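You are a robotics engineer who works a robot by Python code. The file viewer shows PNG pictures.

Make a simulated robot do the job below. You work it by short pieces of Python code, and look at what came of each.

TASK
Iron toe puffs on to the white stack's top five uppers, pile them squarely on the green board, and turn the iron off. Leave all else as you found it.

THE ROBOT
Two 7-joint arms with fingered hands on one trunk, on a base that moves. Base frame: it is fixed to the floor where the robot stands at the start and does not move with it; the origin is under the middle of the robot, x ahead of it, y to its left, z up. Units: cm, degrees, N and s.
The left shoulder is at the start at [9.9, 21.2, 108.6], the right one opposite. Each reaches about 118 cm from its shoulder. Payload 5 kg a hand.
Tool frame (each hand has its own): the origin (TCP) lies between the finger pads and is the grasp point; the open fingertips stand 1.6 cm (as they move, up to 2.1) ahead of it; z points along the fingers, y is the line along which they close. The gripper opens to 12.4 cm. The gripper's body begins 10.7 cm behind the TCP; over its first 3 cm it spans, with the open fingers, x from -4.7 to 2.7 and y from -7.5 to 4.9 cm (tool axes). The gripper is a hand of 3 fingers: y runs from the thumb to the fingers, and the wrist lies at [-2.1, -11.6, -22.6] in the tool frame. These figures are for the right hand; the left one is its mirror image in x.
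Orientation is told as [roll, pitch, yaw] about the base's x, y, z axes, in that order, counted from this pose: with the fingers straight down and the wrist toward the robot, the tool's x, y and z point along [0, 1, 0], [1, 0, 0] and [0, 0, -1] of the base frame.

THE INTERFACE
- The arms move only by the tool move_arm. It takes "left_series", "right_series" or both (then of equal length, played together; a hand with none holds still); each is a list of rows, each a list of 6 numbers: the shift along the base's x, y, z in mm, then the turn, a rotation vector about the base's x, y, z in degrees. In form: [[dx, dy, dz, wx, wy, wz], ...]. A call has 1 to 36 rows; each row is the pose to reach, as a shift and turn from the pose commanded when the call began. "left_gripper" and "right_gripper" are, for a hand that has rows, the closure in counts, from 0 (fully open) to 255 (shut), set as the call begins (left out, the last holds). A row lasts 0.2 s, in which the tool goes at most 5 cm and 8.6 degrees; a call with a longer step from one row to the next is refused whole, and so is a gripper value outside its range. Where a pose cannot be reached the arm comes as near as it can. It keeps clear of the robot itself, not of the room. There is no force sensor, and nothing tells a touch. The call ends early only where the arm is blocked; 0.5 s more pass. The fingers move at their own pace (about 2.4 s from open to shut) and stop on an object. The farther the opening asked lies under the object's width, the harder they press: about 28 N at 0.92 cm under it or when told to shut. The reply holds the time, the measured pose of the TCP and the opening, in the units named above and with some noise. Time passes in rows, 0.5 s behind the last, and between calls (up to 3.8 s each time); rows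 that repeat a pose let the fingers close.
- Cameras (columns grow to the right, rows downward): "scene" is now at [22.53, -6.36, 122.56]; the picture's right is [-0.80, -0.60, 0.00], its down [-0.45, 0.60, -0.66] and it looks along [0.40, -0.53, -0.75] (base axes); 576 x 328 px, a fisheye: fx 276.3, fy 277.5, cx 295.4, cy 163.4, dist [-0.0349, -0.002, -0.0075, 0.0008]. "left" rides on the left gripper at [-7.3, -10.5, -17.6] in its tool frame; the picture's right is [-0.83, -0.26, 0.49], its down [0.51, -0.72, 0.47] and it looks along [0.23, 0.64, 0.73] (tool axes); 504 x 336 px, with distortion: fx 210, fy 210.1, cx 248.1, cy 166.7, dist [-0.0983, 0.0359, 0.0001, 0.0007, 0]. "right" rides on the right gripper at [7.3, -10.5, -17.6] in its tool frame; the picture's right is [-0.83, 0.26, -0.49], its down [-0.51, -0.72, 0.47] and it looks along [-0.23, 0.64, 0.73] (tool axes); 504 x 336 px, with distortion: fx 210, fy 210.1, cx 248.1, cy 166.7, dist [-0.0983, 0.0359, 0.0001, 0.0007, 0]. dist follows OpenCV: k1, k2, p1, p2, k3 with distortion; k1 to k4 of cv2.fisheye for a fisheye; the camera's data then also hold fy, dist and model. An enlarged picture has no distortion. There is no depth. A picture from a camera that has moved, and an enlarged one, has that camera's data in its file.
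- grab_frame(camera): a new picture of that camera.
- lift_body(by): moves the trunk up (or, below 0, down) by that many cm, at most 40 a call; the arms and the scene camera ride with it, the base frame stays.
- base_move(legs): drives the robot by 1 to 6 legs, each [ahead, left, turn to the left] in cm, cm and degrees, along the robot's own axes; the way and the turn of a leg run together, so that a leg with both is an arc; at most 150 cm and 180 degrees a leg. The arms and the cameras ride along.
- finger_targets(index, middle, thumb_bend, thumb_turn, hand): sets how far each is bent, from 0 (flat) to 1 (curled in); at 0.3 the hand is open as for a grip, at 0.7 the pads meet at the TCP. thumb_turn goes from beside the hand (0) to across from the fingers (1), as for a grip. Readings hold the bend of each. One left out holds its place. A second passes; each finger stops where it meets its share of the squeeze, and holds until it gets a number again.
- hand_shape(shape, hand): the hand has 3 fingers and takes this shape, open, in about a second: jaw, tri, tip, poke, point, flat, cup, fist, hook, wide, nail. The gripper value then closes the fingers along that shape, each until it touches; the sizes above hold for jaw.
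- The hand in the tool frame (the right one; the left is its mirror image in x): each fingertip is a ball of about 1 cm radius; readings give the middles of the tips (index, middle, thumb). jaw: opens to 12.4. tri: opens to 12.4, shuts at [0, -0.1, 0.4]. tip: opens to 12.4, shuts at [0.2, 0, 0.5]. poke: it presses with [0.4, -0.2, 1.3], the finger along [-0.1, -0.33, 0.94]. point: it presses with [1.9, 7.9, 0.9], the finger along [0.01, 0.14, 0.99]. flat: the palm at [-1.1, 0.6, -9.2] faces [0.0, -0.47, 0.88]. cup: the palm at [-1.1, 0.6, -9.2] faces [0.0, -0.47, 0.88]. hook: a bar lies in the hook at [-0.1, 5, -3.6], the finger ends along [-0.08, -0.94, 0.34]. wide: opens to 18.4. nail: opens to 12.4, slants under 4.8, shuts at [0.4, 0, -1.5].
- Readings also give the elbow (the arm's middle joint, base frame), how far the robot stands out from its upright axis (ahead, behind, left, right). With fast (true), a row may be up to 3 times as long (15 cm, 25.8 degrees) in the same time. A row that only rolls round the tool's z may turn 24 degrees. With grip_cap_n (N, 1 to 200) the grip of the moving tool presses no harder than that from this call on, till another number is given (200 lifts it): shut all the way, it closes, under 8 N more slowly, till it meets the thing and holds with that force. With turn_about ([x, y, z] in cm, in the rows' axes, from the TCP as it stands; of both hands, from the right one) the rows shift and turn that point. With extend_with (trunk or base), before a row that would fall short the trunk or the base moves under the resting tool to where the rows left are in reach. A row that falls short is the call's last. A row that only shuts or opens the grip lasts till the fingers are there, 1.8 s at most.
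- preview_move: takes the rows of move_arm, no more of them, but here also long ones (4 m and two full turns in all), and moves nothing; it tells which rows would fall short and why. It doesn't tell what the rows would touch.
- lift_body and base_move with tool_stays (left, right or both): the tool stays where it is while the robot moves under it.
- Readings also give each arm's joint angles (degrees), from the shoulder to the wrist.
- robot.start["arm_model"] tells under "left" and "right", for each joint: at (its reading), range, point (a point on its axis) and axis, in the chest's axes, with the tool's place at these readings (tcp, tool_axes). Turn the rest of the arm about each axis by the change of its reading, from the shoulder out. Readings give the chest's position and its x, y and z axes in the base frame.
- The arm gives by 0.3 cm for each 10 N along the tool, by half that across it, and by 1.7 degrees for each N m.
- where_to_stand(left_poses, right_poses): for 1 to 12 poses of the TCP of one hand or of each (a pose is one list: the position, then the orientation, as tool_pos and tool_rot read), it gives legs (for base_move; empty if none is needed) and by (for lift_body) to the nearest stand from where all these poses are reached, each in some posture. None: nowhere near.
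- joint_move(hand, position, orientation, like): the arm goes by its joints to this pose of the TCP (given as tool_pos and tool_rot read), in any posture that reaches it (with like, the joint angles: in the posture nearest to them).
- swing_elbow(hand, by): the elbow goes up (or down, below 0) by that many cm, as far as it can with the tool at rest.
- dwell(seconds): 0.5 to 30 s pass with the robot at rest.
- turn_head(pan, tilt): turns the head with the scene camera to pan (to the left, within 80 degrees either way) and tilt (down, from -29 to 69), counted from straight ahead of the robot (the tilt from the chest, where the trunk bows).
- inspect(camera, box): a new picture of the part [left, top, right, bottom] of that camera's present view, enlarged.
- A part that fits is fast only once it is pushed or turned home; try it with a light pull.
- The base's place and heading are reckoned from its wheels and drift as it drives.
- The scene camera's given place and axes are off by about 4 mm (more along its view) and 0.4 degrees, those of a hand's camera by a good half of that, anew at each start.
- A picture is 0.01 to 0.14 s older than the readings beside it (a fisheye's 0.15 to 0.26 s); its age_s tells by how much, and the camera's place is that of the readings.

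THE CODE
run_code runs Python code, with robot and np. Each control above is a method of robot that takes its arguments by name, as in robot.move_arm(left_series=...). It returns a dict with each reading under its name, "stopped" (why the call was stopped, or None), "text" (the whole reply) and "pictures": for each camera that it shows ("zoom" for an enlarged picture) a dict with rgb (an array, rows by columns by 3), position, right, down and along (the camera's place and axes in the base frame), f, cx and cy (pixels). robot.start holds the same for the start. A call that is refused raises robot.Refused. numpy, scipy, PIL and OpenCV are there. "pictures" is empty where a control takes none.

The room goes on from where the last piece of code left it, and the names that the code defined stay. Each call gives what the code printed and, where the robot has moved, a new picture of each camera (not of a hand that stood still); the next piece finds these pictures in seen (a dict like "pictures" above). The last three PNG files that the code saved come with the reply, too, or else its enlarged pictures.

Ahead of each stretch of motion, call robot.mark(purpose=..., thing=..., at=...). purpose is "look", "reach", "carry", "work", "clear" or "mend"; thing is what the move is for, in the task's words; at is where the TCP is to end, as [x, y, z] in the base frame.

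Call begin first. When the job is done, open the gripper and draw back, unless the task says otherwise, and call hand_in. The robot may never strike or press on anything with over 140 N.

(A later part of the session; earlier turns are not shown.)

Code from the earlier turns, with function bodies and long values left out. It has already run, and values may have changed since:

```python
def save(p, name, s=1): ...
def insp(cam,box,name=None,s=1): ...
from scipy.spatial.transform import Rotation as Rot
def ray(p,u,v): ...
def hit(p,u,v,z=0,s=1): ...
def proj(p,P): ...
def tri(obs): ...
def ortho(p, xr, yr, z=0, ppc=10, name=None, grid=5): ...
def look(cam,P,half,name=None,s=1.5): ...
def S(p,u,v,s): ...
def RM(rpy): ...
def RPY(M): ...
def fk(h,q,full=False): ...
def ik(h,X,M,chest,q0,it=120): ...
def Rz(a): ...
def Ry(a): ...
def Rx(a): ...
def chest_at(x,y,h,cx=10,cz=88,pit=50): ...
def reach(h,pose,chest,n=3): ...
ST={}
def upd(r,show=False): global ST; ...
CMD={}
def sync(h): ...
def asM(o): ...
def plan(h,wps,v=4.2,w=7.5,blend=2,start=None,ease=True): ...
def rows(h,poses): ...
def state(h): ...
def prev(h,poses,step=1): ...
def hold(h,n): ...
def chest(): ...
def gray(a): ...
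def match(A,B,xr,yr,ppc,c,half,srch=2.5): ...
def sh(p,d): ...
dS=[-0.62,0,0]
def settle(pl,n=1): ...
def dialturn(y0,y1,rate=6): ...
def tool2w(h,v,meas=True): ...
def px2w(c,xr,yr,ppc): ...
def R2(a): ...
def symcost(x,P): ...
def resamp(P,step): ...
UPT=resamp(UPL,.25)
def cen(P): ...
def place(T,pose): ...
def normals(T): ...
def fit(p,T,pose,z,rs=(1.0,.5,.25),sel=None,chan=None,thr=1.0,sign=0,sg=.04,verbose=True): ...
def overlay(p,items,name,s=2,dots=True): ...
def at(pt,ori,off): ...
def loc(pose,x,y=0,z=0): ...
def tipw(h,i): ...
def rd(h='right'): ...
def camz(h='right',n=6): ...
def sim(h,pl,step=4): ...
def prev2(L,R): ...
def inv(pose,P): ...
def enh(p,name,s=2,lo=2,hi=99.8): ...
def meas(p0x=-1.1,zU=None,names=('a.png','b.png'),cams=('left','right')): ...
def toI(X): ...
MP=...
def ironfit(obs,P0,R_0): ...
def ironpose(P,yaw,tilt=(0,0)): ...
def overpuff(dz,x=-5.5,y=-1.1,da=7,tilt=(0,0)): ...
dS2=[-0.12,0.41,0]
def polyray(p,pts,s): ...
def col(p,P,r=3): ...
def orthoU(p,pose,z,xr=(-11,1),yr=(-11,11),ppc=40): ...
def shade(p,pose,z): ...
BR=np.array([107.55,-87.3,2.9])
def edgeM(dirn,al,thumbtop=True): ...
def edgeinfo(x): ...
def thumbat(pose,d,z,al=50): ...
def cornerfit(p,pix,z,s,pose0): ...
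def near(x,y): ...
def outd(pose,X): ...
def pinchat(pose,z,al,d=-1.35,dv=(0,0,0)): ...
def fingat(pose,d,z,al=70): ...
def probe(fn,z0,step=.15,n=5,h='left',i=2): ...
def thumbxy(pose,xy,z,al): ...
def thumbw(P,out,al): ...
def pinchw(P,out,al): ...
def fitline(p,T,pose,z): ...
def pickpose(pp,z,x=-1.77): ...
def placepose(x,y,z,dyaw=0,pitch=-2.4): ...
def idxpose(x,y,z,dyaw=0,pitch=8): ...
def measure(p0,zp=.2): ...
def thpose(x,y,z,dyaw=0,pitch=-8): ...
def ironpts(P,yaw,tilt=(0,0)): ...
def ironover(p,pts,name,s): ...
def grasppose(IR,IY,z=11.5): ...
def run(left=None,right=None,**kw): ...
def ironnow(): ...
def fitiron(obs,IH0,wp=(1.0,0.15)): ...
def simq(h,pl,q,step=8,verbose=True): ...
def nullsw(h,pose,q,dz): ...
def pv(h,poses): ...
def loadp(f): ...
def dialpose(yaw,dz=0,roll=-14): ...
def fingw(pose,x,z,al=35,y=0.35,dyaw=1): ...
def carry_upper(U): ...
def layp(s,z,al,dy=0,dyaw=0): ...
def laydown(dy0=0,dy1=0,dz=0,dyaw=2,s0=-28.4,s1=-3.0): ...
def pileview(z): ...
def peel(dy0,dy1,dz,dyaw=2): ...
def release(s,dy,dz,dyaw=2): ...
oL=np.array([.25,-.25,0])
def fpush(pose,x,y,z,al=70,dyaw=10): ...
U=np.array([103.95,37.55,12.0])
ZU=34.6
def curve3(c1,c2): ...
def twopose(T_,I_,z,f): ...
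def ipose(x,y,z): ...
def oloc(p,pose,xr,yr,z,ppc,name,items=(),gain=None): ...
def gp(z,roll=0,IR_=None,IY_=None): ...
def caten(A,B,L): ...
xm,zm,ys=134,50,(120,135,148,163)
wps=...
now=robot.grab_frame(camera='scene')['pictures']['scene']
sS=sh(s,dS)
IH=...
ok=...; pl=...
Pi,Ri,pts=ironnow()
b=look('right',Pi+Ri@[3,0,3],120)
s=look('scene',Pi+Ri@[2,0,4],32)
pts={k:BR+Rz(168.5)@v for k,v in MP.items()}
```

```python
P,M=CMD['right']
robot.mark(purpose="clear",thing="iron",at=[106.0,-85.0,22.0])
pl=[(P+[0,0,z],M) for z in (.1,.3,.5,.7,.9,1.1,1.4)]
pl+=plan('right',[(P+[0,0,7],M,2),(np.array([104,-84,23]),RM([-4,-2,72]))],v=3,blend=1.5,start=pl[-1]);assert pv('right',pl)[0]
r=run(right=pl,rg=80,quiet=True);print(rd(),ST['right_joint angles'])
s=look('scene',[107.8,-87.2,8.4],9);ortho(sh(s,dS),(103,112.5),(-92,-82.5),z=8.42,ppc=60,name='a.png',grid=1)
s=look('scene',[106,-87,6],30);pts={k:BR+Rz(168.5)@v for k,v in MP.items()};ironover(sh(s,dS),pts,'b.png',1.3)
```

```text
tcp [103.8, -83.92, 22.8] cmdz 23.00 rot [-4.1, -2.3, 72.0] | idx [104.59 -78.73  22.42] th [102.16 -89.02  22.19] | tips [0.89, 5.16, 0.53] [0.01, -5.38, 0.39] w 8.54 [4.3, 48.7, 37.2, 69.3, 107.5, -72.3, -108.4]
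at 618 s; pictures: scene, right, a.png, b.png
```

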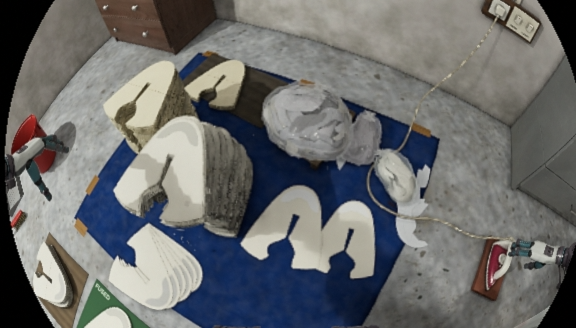

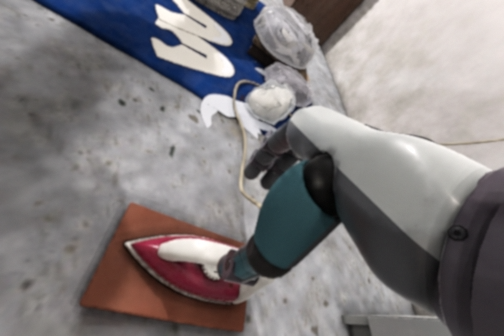

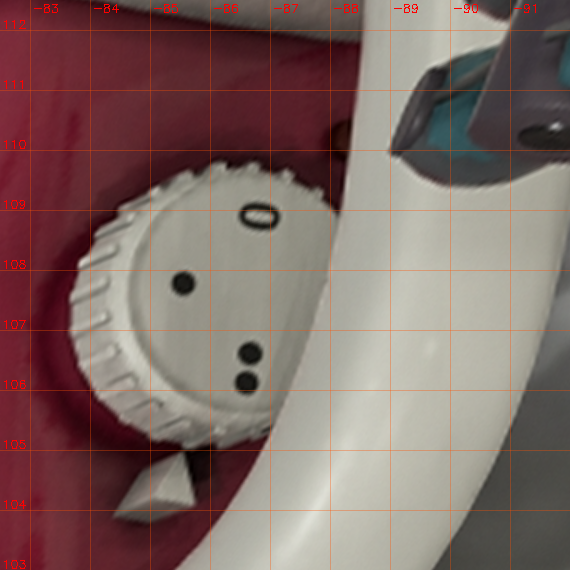

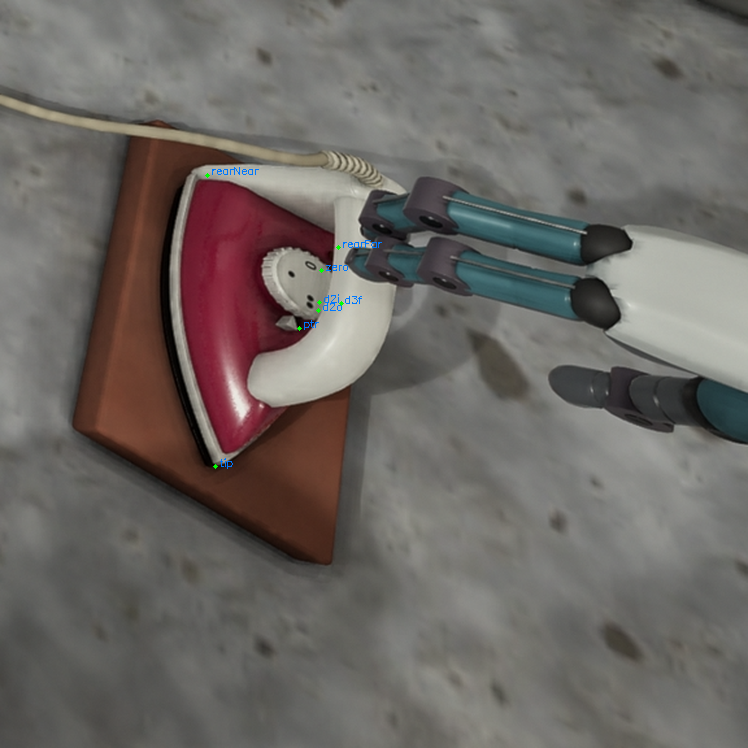

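```python
IR=np.array([107.65,-86.7,2.9]);IY=171.
import linecache
ks=sorted([k for k in linecache.cache if k.startswith('code')],key=lambda k:int(k[4:]))
print(len(ks),ks[-1])
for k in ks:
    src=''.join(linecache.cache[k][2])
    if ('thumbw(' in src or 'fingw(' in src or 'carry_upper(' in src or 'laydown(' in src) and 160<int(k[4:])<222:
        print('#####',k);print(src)
```

```text
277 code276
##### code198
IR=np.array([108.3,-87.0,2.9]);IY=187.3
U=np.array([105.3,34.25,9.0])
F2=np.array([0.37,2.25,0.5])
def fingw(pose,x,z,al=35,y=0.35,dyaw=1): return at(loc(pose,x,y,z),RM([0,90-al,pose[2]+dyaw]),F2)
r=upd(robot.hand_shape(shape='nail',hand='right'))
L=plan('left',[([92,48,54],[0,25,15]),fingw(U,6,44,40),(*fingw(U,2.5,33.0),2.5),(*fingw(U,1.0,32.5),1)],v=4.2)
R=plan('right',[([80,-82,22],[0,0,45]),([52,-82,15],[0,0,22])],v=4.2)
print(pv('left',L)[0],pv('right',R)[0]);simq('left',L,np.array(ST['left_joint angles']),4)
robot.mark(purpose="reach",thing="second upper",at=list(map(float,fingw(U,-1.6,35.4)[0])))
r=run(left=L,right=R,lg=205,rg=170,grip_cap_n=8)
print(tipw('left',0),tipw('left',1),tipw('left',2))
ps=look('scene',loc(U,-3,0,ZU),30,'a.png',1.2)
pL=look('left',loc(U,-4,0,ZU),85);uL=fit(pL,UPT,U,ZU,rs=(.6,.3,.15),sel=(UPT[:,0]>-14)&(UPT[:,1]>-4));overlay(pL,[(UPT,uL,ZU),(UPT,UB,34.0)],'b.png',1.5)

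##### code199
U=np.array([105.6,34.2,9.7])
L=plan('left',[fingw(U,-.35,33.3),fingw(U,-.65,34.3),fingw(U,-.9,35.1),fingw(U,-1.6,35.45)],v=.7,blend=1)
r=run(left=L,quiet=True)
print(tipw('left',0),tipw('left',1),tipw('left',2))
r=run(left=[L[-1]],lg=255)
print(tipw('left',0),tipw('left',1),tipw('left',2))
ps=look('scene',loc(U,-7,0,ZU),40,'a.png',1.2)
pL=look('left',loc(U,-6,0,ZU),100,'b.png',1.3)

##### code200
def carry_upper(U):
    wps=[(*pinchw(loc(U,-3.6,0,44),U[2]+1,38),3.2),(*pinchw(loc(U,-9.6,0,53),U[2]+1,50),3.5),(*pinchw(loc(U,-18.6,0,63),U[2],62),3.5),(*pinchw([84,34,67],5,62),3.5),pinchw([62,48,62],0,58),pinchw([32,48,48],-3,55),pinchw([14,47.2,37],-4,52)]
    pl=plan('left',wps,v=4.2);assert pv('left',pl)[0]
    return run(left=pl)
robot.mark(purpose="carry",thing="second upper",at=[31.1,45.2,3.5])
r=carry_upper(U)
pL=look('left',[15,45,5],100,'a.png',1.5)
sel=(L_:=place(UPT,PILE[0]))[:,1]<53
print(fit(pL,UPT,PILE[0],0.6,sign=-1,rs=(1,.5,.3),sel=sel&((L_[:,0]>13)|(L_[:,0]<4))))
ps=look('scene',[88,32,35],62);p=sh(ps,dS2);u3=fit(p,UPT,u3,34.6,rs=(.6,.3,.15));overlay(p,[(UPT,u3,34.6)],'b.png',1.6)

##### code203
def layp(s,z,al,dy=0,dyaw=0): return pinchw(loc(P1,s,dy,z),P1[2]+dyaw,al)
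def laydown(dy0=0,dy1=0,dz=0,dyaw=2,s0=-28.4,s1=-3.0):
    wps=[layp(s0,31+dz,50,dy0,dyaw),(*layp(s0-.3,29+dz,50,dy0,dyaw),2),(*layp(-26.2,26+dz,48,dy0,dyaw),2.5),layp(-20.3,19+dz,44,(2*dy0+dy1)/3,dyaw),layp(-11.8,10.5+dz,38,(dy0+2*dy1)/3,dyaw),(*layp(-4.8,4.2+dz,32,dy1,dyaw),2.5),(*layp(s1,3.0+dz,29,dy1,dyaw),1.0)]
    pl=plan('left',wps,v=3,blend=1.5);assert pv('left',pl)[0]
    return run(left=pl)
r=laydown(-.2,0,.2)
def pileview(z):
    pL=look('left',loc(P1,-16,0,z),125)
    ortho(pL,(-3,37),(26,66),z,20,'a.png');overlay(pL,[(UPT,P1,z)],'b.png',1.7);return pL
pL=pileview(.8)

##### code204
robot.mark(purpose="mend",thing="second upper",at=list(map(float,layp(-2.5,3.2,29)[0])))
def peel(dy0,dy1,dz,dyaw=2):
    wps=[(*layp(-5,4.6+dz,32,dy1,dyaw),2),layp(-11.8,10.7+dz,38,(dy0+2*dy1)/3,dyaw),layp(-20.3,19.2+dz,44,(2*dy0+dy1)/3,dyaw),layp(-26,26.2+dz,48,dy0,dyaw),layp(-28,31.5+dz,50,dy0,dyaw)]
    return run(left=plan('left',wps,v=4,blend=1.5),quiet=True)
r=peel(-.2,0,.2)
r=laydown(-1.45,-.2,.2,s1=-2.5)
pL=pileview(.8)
at 618 s; pictures: none, as the robot has not moved
```

```python
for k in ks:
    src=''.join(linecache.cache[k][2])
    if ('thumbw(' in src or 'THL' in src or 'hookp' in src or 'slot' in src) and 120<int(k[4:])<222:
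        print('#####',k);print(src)
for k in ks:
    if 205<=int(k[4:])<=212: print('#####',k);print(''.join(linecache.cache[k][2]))
ps=look('scene',loc(U,-13,0,ZU),60);p=sh(ps,dS2);u3=fit(p,UPT,U,ZU,rs=(.4,.25,.15));overlay(p,[(UPT,u3,ZU)],'a.png',1.6)
oloc(p,U,(-32,5),(-18,18),ZU,26,'b.png',[(UPT,(255,0,0))],gain=(60,255))
```

```text
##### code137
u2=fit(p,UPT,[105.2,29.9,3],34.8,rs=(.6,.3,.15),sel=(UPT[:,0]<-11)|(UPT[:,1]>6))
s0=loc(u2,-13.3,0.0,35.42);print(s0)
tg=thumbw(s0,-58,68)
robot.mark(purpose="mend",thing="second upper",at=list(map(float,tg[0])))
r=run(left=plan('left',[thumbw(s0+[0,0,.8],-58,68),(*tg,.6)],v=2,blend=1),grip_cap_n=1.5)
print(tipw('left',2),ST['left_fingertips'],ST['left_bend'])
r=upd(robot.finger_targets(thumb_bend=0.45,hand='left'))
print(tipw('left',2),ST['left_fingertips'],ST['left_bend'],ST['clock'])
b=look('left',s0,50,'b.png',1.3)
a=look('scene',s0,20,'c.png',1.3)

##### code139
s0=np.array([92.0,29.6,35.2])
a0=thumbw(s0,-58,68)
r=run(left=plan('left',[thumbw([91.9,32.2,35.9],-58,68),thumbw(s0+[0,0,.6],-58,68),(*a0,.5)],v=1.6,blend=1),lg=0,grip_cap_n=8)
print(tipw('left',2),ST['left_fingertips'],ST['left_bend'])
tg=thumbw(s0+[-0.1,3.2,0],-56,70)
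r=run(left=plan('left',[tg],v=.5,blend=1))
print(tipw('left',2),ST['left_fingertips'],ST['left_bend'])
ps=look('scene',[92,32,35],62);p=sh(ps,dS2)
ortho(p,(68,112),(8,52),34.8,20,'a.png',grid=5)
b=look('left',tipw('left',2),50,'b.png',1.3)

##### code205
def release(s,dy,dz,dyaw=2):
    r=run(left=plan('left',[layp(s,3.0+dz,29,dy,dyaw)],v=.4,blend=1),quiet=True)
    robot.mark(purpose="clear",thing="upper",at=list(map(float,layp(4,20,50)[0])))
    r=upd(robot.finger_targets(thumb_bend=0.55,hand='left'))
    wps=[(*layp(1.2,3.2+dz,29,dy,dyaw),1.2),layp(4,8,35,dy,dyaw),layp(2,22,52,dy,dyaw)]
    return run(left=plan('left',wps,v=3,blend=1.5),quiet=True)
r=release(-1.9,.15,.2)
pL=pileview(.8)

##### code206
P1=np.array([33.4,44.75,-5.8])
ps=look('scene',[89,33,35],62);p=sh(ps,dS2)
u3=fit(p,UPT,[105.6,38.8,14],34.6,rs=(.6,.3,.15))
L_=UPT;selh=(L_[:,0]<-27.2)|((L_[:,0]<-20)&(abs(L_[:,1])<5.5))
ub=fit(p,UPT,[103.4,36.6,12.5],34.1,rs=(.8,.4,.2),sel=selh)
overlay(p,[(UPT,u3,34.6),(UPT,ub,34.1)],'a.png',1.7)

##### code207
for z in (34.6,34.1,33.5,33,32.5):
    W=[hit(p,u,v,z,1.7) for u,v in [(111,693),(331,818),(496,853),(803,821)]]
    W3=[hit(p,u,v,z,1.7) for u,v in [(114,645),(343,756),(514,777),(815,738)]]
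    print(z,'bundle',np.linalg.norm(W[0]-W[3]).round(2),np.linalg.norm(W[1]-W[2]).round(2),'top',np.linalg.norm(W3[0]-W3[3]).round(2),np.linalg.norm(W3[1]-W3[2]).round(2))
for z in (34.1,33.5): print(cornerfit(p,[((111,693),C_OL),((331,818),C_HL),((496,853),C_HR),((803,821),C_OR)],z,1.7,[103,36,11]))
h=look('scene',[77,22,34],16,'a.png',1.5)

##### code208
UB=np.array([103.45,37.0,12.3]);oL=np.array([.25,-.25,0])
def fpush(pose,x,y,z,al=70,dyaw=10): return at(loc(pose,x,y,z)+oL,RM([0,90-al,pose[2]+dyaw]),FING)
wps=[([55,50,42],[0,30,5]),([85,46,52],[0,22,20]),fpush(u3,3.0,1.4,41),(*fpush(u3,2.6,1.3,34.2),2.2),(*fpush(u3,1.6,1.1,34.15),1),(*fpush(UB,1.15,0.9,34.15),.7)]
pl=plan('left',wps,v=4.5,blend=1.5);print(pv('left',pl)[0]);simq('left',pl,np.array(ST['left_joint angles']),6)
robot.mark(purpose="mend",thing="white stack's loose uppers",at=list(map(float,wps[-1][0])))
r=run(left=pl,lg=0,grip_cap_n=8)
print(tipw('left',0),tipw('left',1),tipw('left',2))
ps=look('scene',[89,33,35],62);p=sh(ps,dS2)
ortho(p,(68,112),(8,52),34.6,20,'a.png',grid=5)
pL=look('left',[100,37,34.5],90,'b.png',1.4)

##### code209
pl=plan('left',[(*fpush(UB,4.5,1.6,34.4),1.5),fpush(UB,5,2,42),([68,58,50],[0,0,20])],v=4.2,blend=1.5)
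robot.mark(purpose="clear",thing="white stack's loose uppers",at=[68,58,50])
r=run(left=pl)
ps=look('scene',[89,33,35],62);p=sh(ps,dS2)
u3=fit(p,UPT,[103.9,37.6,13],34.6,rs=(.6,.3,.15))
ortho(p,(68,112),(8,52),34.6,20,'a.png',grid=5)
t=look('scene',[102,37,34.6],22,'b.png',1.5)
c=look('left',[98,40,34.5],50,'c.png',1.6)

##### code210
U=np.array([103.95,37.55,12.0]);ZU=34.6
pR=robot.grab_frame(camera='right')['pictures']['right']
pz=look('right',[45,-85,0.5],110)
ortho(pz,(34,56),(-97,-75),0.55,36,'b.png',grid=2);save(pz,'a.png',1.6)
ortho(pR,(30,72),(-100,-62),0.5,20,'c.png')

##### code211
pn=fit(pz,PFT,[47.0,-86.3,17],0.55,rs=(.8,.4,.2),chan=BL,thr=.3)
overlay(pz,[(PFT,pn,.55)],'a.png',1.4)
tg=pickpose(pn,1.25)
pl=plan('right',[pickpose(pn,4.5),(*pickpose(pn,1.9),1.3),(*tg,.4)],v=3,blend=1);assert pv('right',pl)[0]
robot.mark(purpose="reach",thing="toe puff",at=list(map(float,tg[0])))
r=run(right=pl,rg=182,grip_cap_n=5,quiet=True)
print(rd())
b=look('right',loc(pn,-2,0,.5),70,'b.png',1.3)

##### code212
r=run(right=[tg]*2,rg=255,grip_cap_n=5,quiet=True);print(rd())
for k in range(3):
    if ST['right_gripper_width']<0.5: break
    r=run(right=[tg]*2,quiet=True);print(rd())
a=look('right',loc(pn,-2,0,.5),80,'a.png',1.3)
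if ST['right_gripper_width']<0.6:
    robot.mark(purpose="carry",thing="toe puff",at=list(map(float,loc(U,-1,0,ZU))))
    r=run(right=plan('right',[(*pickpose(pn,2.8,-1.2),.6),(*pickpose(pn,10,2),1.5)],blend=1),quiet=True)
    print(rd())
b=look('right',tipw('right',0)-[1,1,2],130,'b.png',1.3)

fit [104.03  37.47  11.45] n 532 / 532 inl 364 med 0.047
at 618 s; pictures: a.png, b.png
```

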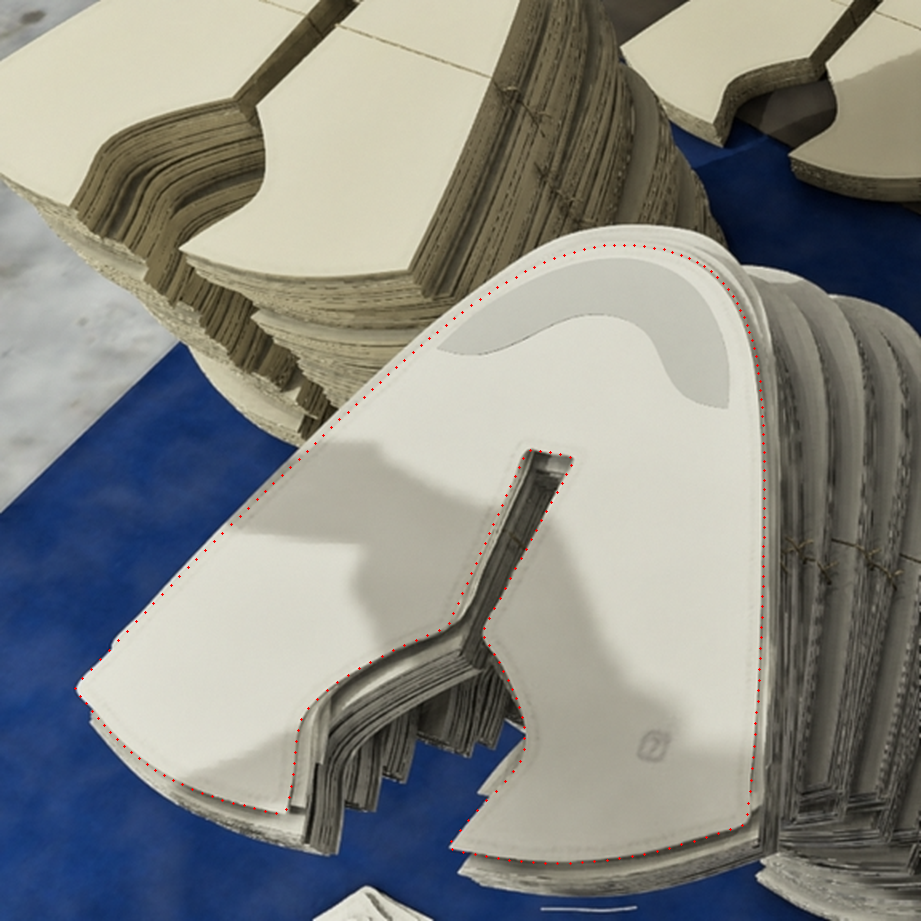

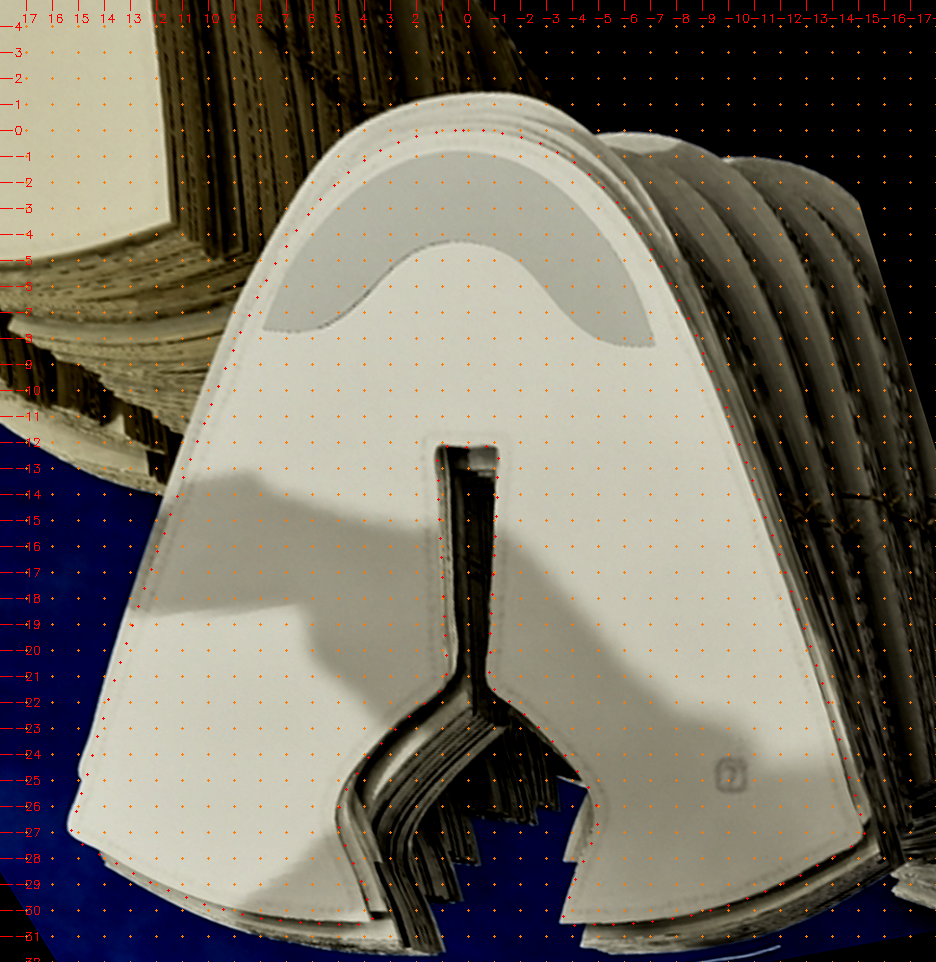

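```python
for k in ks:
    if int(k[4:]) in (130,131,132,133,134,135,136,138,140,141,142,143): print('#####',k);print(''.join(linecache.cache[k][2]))
t=look('scene',loc(U,-13,0,ZU),14,'a.png',1.4)
c=look('left',loc(U,-14,0,ZU),28,'b.png',1.5)
```

```text
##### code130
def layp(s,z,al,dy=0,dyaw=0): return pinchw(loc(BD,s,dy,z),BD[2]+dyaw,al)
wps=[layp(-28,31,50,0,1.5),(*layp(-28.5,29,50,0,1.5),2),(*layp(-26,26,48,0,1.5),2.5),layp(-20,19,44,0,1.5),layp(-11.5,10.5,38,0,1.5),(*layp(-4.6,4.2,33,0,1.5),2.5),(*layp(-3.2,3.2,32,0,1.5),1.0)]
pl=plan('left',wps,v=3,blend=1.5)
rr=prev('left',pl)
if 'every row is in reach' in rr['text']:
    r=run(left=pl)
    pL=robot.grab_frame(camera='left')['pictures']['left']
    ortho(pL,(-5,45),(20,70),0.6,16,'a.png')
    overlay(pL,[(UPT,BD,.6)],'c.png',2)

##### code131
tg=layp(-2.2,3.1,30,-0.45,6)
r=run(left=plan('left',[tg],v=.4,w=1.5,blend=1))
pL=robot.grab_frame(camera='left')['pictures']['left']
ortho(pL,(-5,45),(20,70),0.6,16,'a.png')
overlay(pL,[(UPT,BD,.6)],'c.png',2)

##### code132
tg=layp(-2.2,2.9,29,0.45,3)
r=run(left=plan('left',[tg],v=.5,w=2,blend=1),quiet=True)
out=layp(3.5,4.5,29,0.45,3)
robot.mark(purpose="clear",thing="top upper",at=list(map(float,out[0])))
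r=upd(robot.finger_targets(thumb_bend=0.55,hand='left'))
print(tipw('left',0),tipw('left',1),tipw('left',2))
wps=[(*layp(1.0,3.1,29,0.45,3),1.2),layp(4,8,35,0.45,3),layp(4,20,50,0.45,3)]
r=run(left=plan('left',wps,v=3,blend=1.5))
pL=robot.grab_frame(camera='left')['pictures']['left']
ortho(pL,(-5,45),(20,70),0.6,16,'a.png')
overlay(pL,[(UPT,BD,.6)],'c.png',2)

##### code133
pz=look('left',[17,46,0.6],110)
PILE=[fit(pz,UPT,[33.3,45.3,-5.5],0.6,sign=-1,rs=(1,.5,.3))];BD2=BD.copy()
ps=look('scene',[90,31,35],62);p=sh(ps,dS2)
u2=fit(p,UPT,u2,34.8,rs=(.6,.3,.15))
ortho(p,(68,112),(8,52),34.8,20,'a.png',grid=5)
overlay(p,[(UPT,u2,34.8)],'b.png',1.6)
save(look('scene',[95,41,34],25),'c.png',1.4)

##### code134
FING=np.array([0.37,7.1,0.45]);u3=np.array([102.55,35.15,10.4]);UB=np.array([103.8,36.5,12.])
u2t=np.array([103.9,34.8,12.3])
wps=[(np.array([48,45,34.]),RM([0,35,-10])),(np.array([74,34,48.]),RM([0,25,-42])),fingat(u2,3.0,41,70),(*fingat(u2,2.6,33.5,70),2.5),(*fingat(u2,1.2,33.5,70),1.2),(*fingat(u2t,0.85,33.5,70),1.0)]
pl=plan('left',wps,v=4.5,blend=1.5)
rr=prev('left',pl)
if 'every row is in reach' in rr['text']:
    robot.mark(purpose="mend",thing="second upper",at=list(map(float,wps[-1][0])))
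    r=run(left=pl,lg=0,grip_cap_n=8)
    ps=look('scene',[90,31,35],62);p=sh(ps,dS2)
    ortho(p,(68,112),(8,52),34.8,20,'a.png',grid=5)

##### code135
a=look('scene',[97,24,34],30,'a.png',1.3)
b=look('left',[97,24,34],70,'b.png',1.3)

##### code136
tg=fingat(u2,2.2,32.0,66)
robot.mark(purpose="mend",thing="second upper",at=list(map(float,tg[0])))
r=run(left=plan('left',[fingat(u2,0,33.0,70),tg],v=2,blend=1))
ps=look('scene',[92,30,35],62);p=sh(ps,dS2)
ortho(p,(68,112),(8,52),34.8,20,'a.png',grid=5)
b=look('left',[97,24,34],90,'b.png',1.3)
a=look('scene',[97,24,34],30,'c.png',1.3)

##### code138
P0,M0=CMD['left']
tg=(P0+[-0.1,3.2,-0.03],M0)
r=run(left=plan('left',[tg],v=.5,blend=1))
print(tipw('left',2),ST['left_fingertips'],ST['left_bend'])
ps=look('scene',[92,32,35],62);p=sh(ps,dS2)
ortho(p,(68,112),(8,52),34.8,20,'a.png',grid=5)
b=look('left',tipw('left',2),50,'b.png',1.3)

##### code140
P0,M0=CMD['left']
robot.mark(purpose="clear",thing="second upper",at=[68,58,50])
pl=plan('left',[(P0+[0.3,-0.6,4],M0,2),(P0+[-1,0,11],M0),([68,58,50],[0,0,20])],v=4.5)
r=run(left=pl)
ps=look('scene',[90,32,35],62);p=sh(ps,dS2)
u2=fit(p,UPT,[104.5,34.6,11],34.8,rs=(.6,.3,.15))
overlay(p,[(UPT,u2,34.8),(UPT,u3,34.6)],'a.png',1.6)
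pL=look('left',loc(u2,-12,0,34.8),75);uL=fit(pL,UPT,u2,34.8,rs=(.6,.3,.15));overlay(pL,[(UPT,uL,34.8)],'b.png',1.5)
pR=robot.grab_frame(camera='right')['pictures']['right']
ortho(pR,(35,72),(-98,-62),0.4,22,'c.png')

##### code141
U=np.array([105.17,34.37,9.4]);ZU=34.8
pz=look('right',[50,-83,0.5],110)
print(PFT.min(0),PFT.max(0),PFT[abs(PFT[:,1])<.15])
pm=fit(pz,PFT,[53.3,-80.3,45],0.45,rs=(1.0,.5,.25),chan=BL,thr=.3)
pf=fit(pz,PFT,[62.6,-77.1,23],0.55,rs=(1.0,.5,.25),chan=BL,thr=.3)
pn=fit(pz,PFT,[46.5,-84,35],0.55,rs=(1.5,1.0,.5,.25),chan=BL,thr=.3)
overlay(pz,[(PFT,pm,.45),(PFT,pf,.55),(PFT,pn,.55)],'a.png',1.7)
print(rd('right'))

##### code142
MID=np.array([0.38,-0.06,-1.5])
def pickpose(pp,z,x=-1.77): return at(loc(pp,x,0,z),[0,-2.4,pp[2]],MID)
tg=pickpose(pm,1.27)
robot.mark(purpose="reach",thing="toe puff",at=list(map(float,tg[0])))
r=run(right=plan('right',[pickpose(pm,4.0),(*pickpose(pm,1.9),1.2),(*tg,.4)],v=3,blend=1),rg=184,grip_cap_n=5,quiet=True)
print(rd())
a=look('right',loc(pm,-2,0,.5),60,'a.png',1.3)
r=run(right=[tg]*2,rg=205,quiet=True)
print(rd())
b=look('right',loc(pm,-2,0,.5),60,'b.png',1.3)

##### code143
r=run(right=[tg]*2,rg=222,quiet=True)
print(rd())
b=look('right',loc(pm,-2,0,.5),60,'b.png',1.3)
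at 618 s; pictures: a.png, b.png
```

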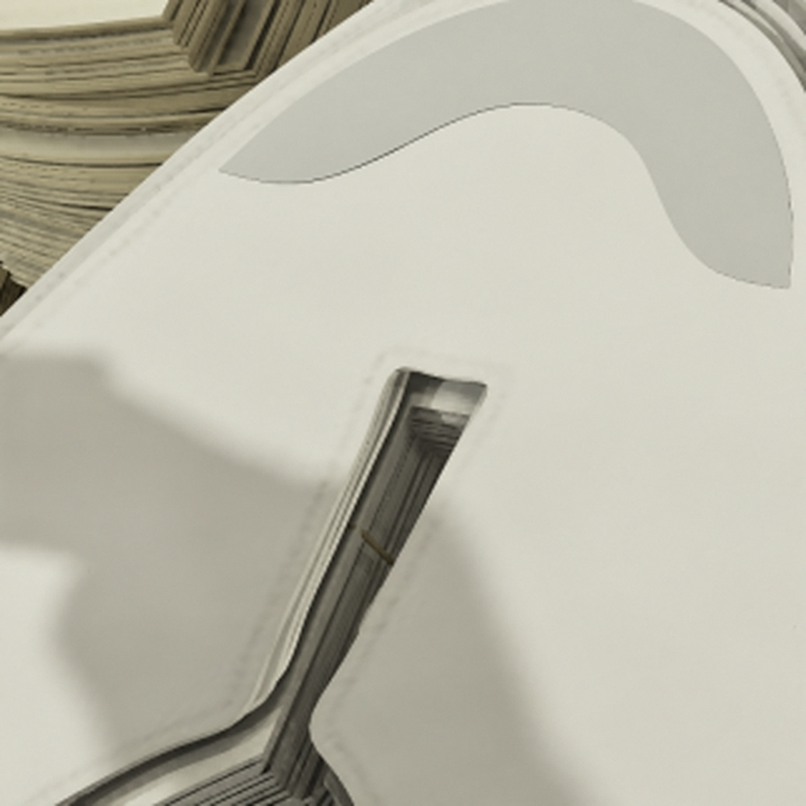

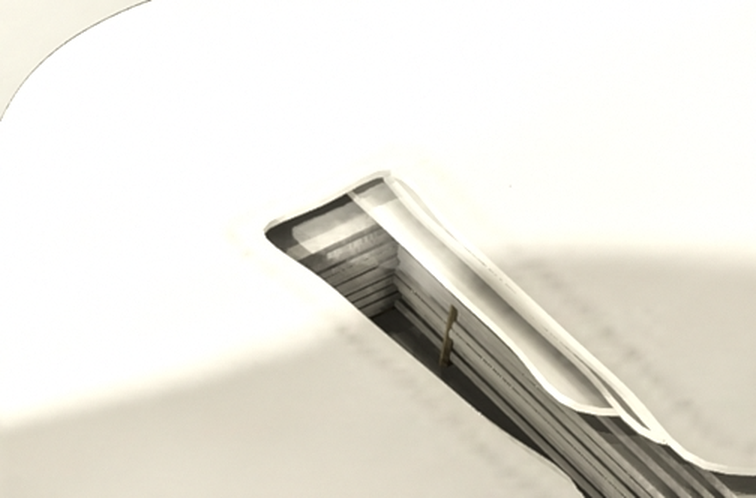

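```python
s0=loc(U,-13.15,0.0,35.1)+oL*.5
L=plan('left',[thumbw(s0+[-2,2,10],-50,70),(*thumbw(s0+[0,0,3],-58,69),2.5),(*thumbw(s0+[0,0,.7],-58,69),1.2)],v=4.2)
print(pv('left',L+plan('left',[thumbw(s0,-58,69),thumbw(s0+loc([0,0,12],4,0,0),-58,69)],start=L[-1]))[0],len(L));simq('left',L,np.array(ST['left_joint angles']),4)
pB=np.array([48.6,-83.0,32])
for w in ([([80,-82,22],[0,0,50]),([52,-82,14],[0,0,25])],[([85,-84,26],[0,0,40]),([52,-82,14],[0,0,25])],[([80,-90,20],[0,0,60]),([52,-82,14],[0,0,25])]):
    R=plan('right',w,v=4.2)
    ok,r=pv('right',R+plan('right',[pickpose(pB,1.05)],start=R[-1]));print(ok,len(R),r['text'][:260]);simq('right',R,np.array(ST['right_joint angles']),4)
```

```text
True 17
   0 [102. 111. -84. 114.  89. -24.   0.] 0.02 [21.82 40.23 94.15]
   4 [102.  97. -78. 118.  85. -38. -11.] 0.0 [29.55 45.46 88.38]
   8 [104.  77. -75. 115.  82. -58. -23.] 0.0 [43.44 49.02 79.41]
   12 [104.  62. -79. 109.  80. -65. -34.] 0.0 [53.96 47.94 73.34]
   16 [102.  60. -80. 106.  77. -62. -37.] 0.0 [55.37 47.14 71.27]
True 15 every row is in reach
right fingertips at the last pose, as now bent (base frame): [[51.2, -80.6, -1.0], [52.5, -82.6, -1.0], [42.7, -86.9, -1.3]]
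   0 [   2.   48.   38.   71.  107.  -71. -107.] 0.0 [ 62.44 -78.67  62.51]
   4 [-13.  33.  47.  86. 106. -64. -98.] 0.0 [ 47.27 -75.57  64.45]
   8 [ -19.   17.   49.   90.  106.  -58. -100.] 0.0 [ 35.38 -67.99  65.89]
   12 [ -20.    4.   51.   83.  111.  -57. -109.] 0.0 [ 29.09 -59.41  65.11]
   14 [ -19.    2.   52.   79.  113.  -58. -112.] 0.02 [ 28.31 -57.64  64.71]
True 15 every row is in reach
right fingertips at the last pose, as now bent (base frame): [[51.2, -80.6, -1.0], [52.5, -82.6, -1.0], [42.7, -86.9, -1.3]]
   0 [   2.   48.   39.   72.  107.  -71. -106.] 0.0 [ 62.2 -78.7  62.6]
   4 [-16.  30.  51.  91. 105. -58. -87.] 0.0 [ 44.53 -74.99  66.02]
   8 [-20.  15.  51.  92. 106. -55. -93.] 0.0 [ 34.05 -66.86  66.26]
   12 [ -19.    4.   52.   83.  110.  -57. -107.] 0.0 [ 28.91 -58.9   64.89]
   14 [ -19.    1.   53.   79.  112.  -59. -111.] 0.02 [ 28.33 -57.32  64.37]
True 16 every row is in reach
right fingertips at the last pose, as now bent (base frame): [[51.2, -80.6, -1.0], [52.5, -82.6, -1.0], [42.7, -86.9, -1.3]]
   0 [   3.   48.   38.   70.  107.  -72. -108.] 0.02 [ 62.85 -78.7   62.51]
   4 [  -8.   39.   46.   74.  108.  -71. -110.] 0.0 [ 52.51 -77.29  63.72]
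   8 [ -15.   26.   49.   77.  109.  -67. -111.] 0.0 [ 41.75 -72.47  64.65]
   12 [ -19.    9.   51.   81.  111.  -60. -110.] 0.0 [ 31.47 -62.71  64.84]
   15 [ -19.    2.   52.   79.  113.  -58. -112.] 0.01 [ 28.31 -57.69  64.75]
at 618 s; pictures: scene
```

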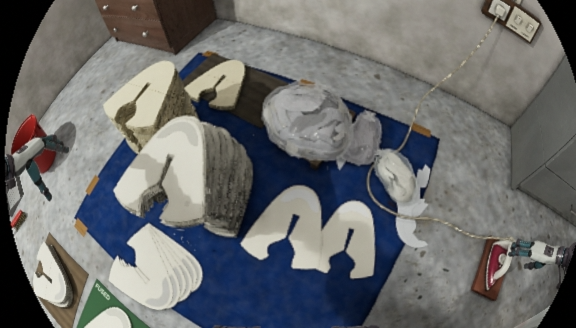

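```python
robot.mark(purpose="reach",thing="third upper",at=list(map(float,thumbw(s0,-58,69)[0])))
r=upd(robot.hand_shape(shape='nail',hand='right'))
R=plan('right',[([80,-88,21],[0,0,55]),([51,-83,13],[0,0,28])],v=4.0);assert pv('right',R)[0]
r=run(left=L,right=R,lg=0,rg=182,grip_cap_n=8,quiet=True)
print(rd('left'));print(rd('right'),ST['right_joint angles'],ST['right_elbow'])
print(inv(U,tipw('left',2)[None]),tipw('left',2))
t=look('scene',loc(U,-13,0,ZU),22,'a.png',1.3)
c=look('left',tipw('left',2),50,'b.png',1.4)
pz=look('right',[46,-84,1],115);ortho(pz,(33,66),(-97,-68),z=.55,ppc=26,name='c.png',grid=2);
```

```text
tcp [94.87, 29.18, 33.43] cmdz 33.41 rot [-0.1, 21.0, -57.9] | idx [97.57 23.24 30.48] th [91.25 34.91 35.87] | tips [-0.87, 7.1, 0.44] [-0.02, -7.2, 0.15] w 11.88
tcp [50.88, -83.14, 12.82] cmdz 13.00 rot [0.0, 0.1, 27.7] | idx [ 53.16 -81.47  14.28] th [ 48.25 -84.22  14.48] | tips [0.42, 2.79, -1.46] [0.27, -2.83, -1.66] w 3.54 [-18.2, 3.5, 52.1, 75.1, 113.7, -60.2, -116.3] [29.28, -58.81, 64.11]
[[-12.97   0.06]] [91.25 34.91 35.87]
at 623 s; pictures: scene, right, left, a.png, b.png, c.png
```

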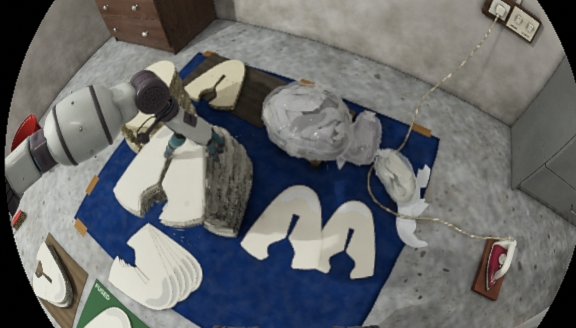

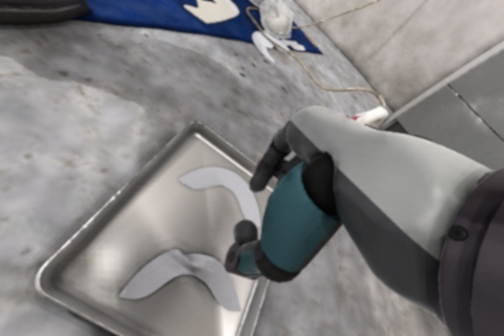

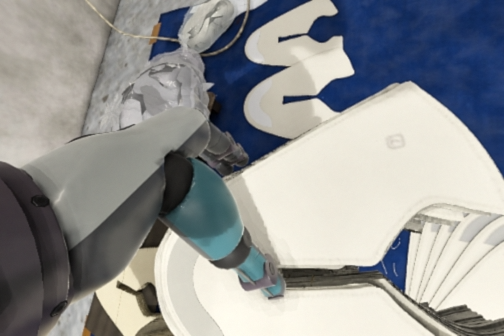

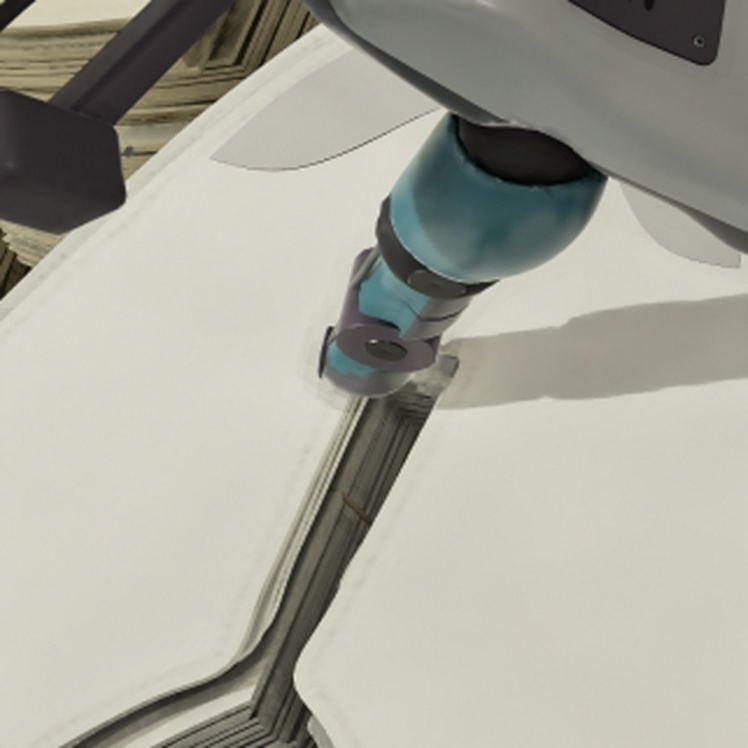

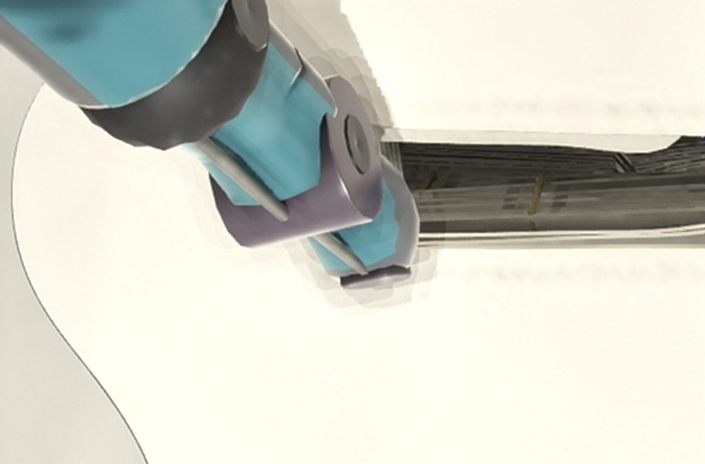

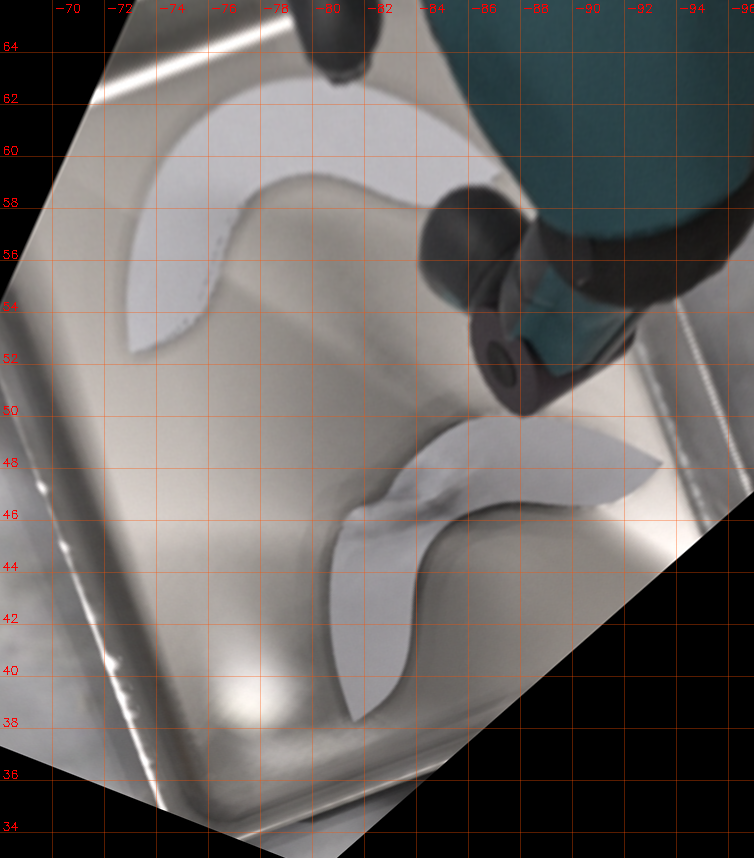

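```python
tS=sh(t,dS2)
print('thumb by scene',inv(U,hit(tS,367,360,35.87,1.3)[None]),'pred px',(proj(tS,tipw('left',2))[0]+.5)*1.3)
for uv in ((460,356),(400,470),(318,470)): print(uv,inv(U,hit(tS,*uv,ZU,1.3)[None]))
print('left cam: pred px',(proj(c,tipw('left',2))[0]+.5)*1.4)
for uv in ((450,130),(450,248),(690,135),(690,250)): print(uv,inv(U,hit(c,*uv,ZU,1.4)[None]))
```

```text
thumb by scene [[-13.3    0.28]] pred px [381.31 350.81]
(460, 356) [[-12.17  -1.15]]
(400, 470) [[-15.55  -1.  ]]
(318, 470) [[-15.93   1.02]]
left cam: pred px [351.12 223.65]
(450, 130) [[-14.84  -1.22]]
(450, 248) [[-14.5    0.88]]
(690, 135) [[-19.15  -1.02]]
(690, 250) [[-18.76   0.85]]
at 623 s; pictures: none, as the robot has not moved
```

```python
robot.mark(purpose="work",thing="third upper",at=list(map(float,thumbw(loc(U,-9.3,0,35.1),-58,69)[0])))
def hk(x,z,y=-0.1): return thumbw(loc(U,x,y,z)+oL*.5,-58,69)
pl=plan('left',[(*hk(-13.2,35.05),.4),(*hk(-11.4,35.05),.35)],v=.4,blend=1)
r=run(left=pl,quiet=True);print(inv(U,tipw('left',2)[None]),tipw('left',2),ST['left_fingertips'][2])
ps=look('scene',loc(U,-13,0,ZU),60);p=sh(ps,dS2)
oloc(p,U,(-32,5),(-18,18),ZU,26,'b.png',[(UPT,(255,0,0))],gain=(60,255))
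c=look('left',tipw('left',2),50,'a.png',1.4)
```

```text
[[-11.43  -0.31]] [92.84 34.87 35.2 ] [-0.02, -7.2, 0.15]
at 627 s; pictures: scene, left, b.png, a.png
```

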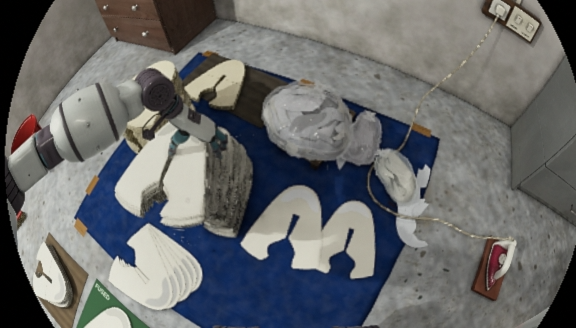

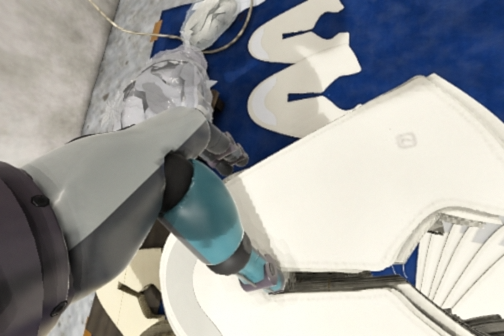

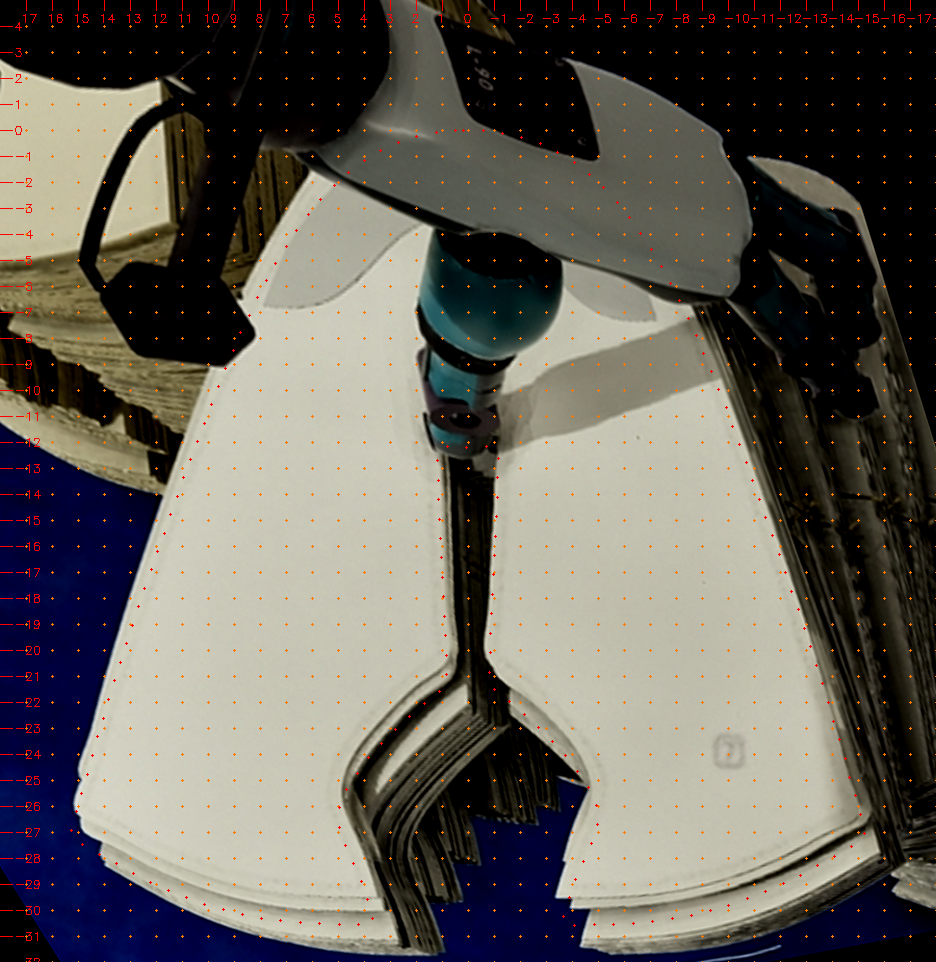

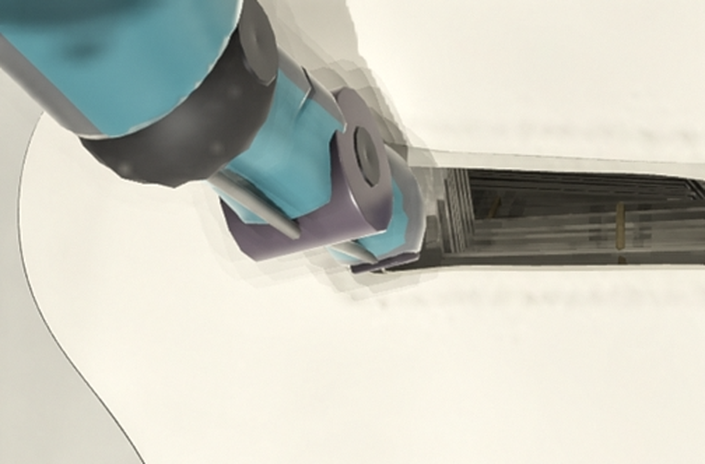

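```python
pl=plan('left',[(*hk(-10.2,35.07),.35)],v=.4,blend=1)
r=run(left=pl,quiet=True);print(inv(U,tipw('left',2)[None]),tipw('left',2),ST['left_fingertips'][2])
ps=look('scene',loc(U,-13,0,ZU),60);p=sh(ps,dS2)
oloc(p,U,(-32,5),(-18,18),ZU,26,'b.png',[(UPT,(255,0,0))],gain=(60,255))
c=look('left',tipw('left',2),50,'a.png',1.4)
```

```text
[[-10.29  -0.62]] [94.02 34.8  34.98] [-0.2, -6.8, 0.21]
at 632 s; pictures: scene, left, b.png, a.png
```

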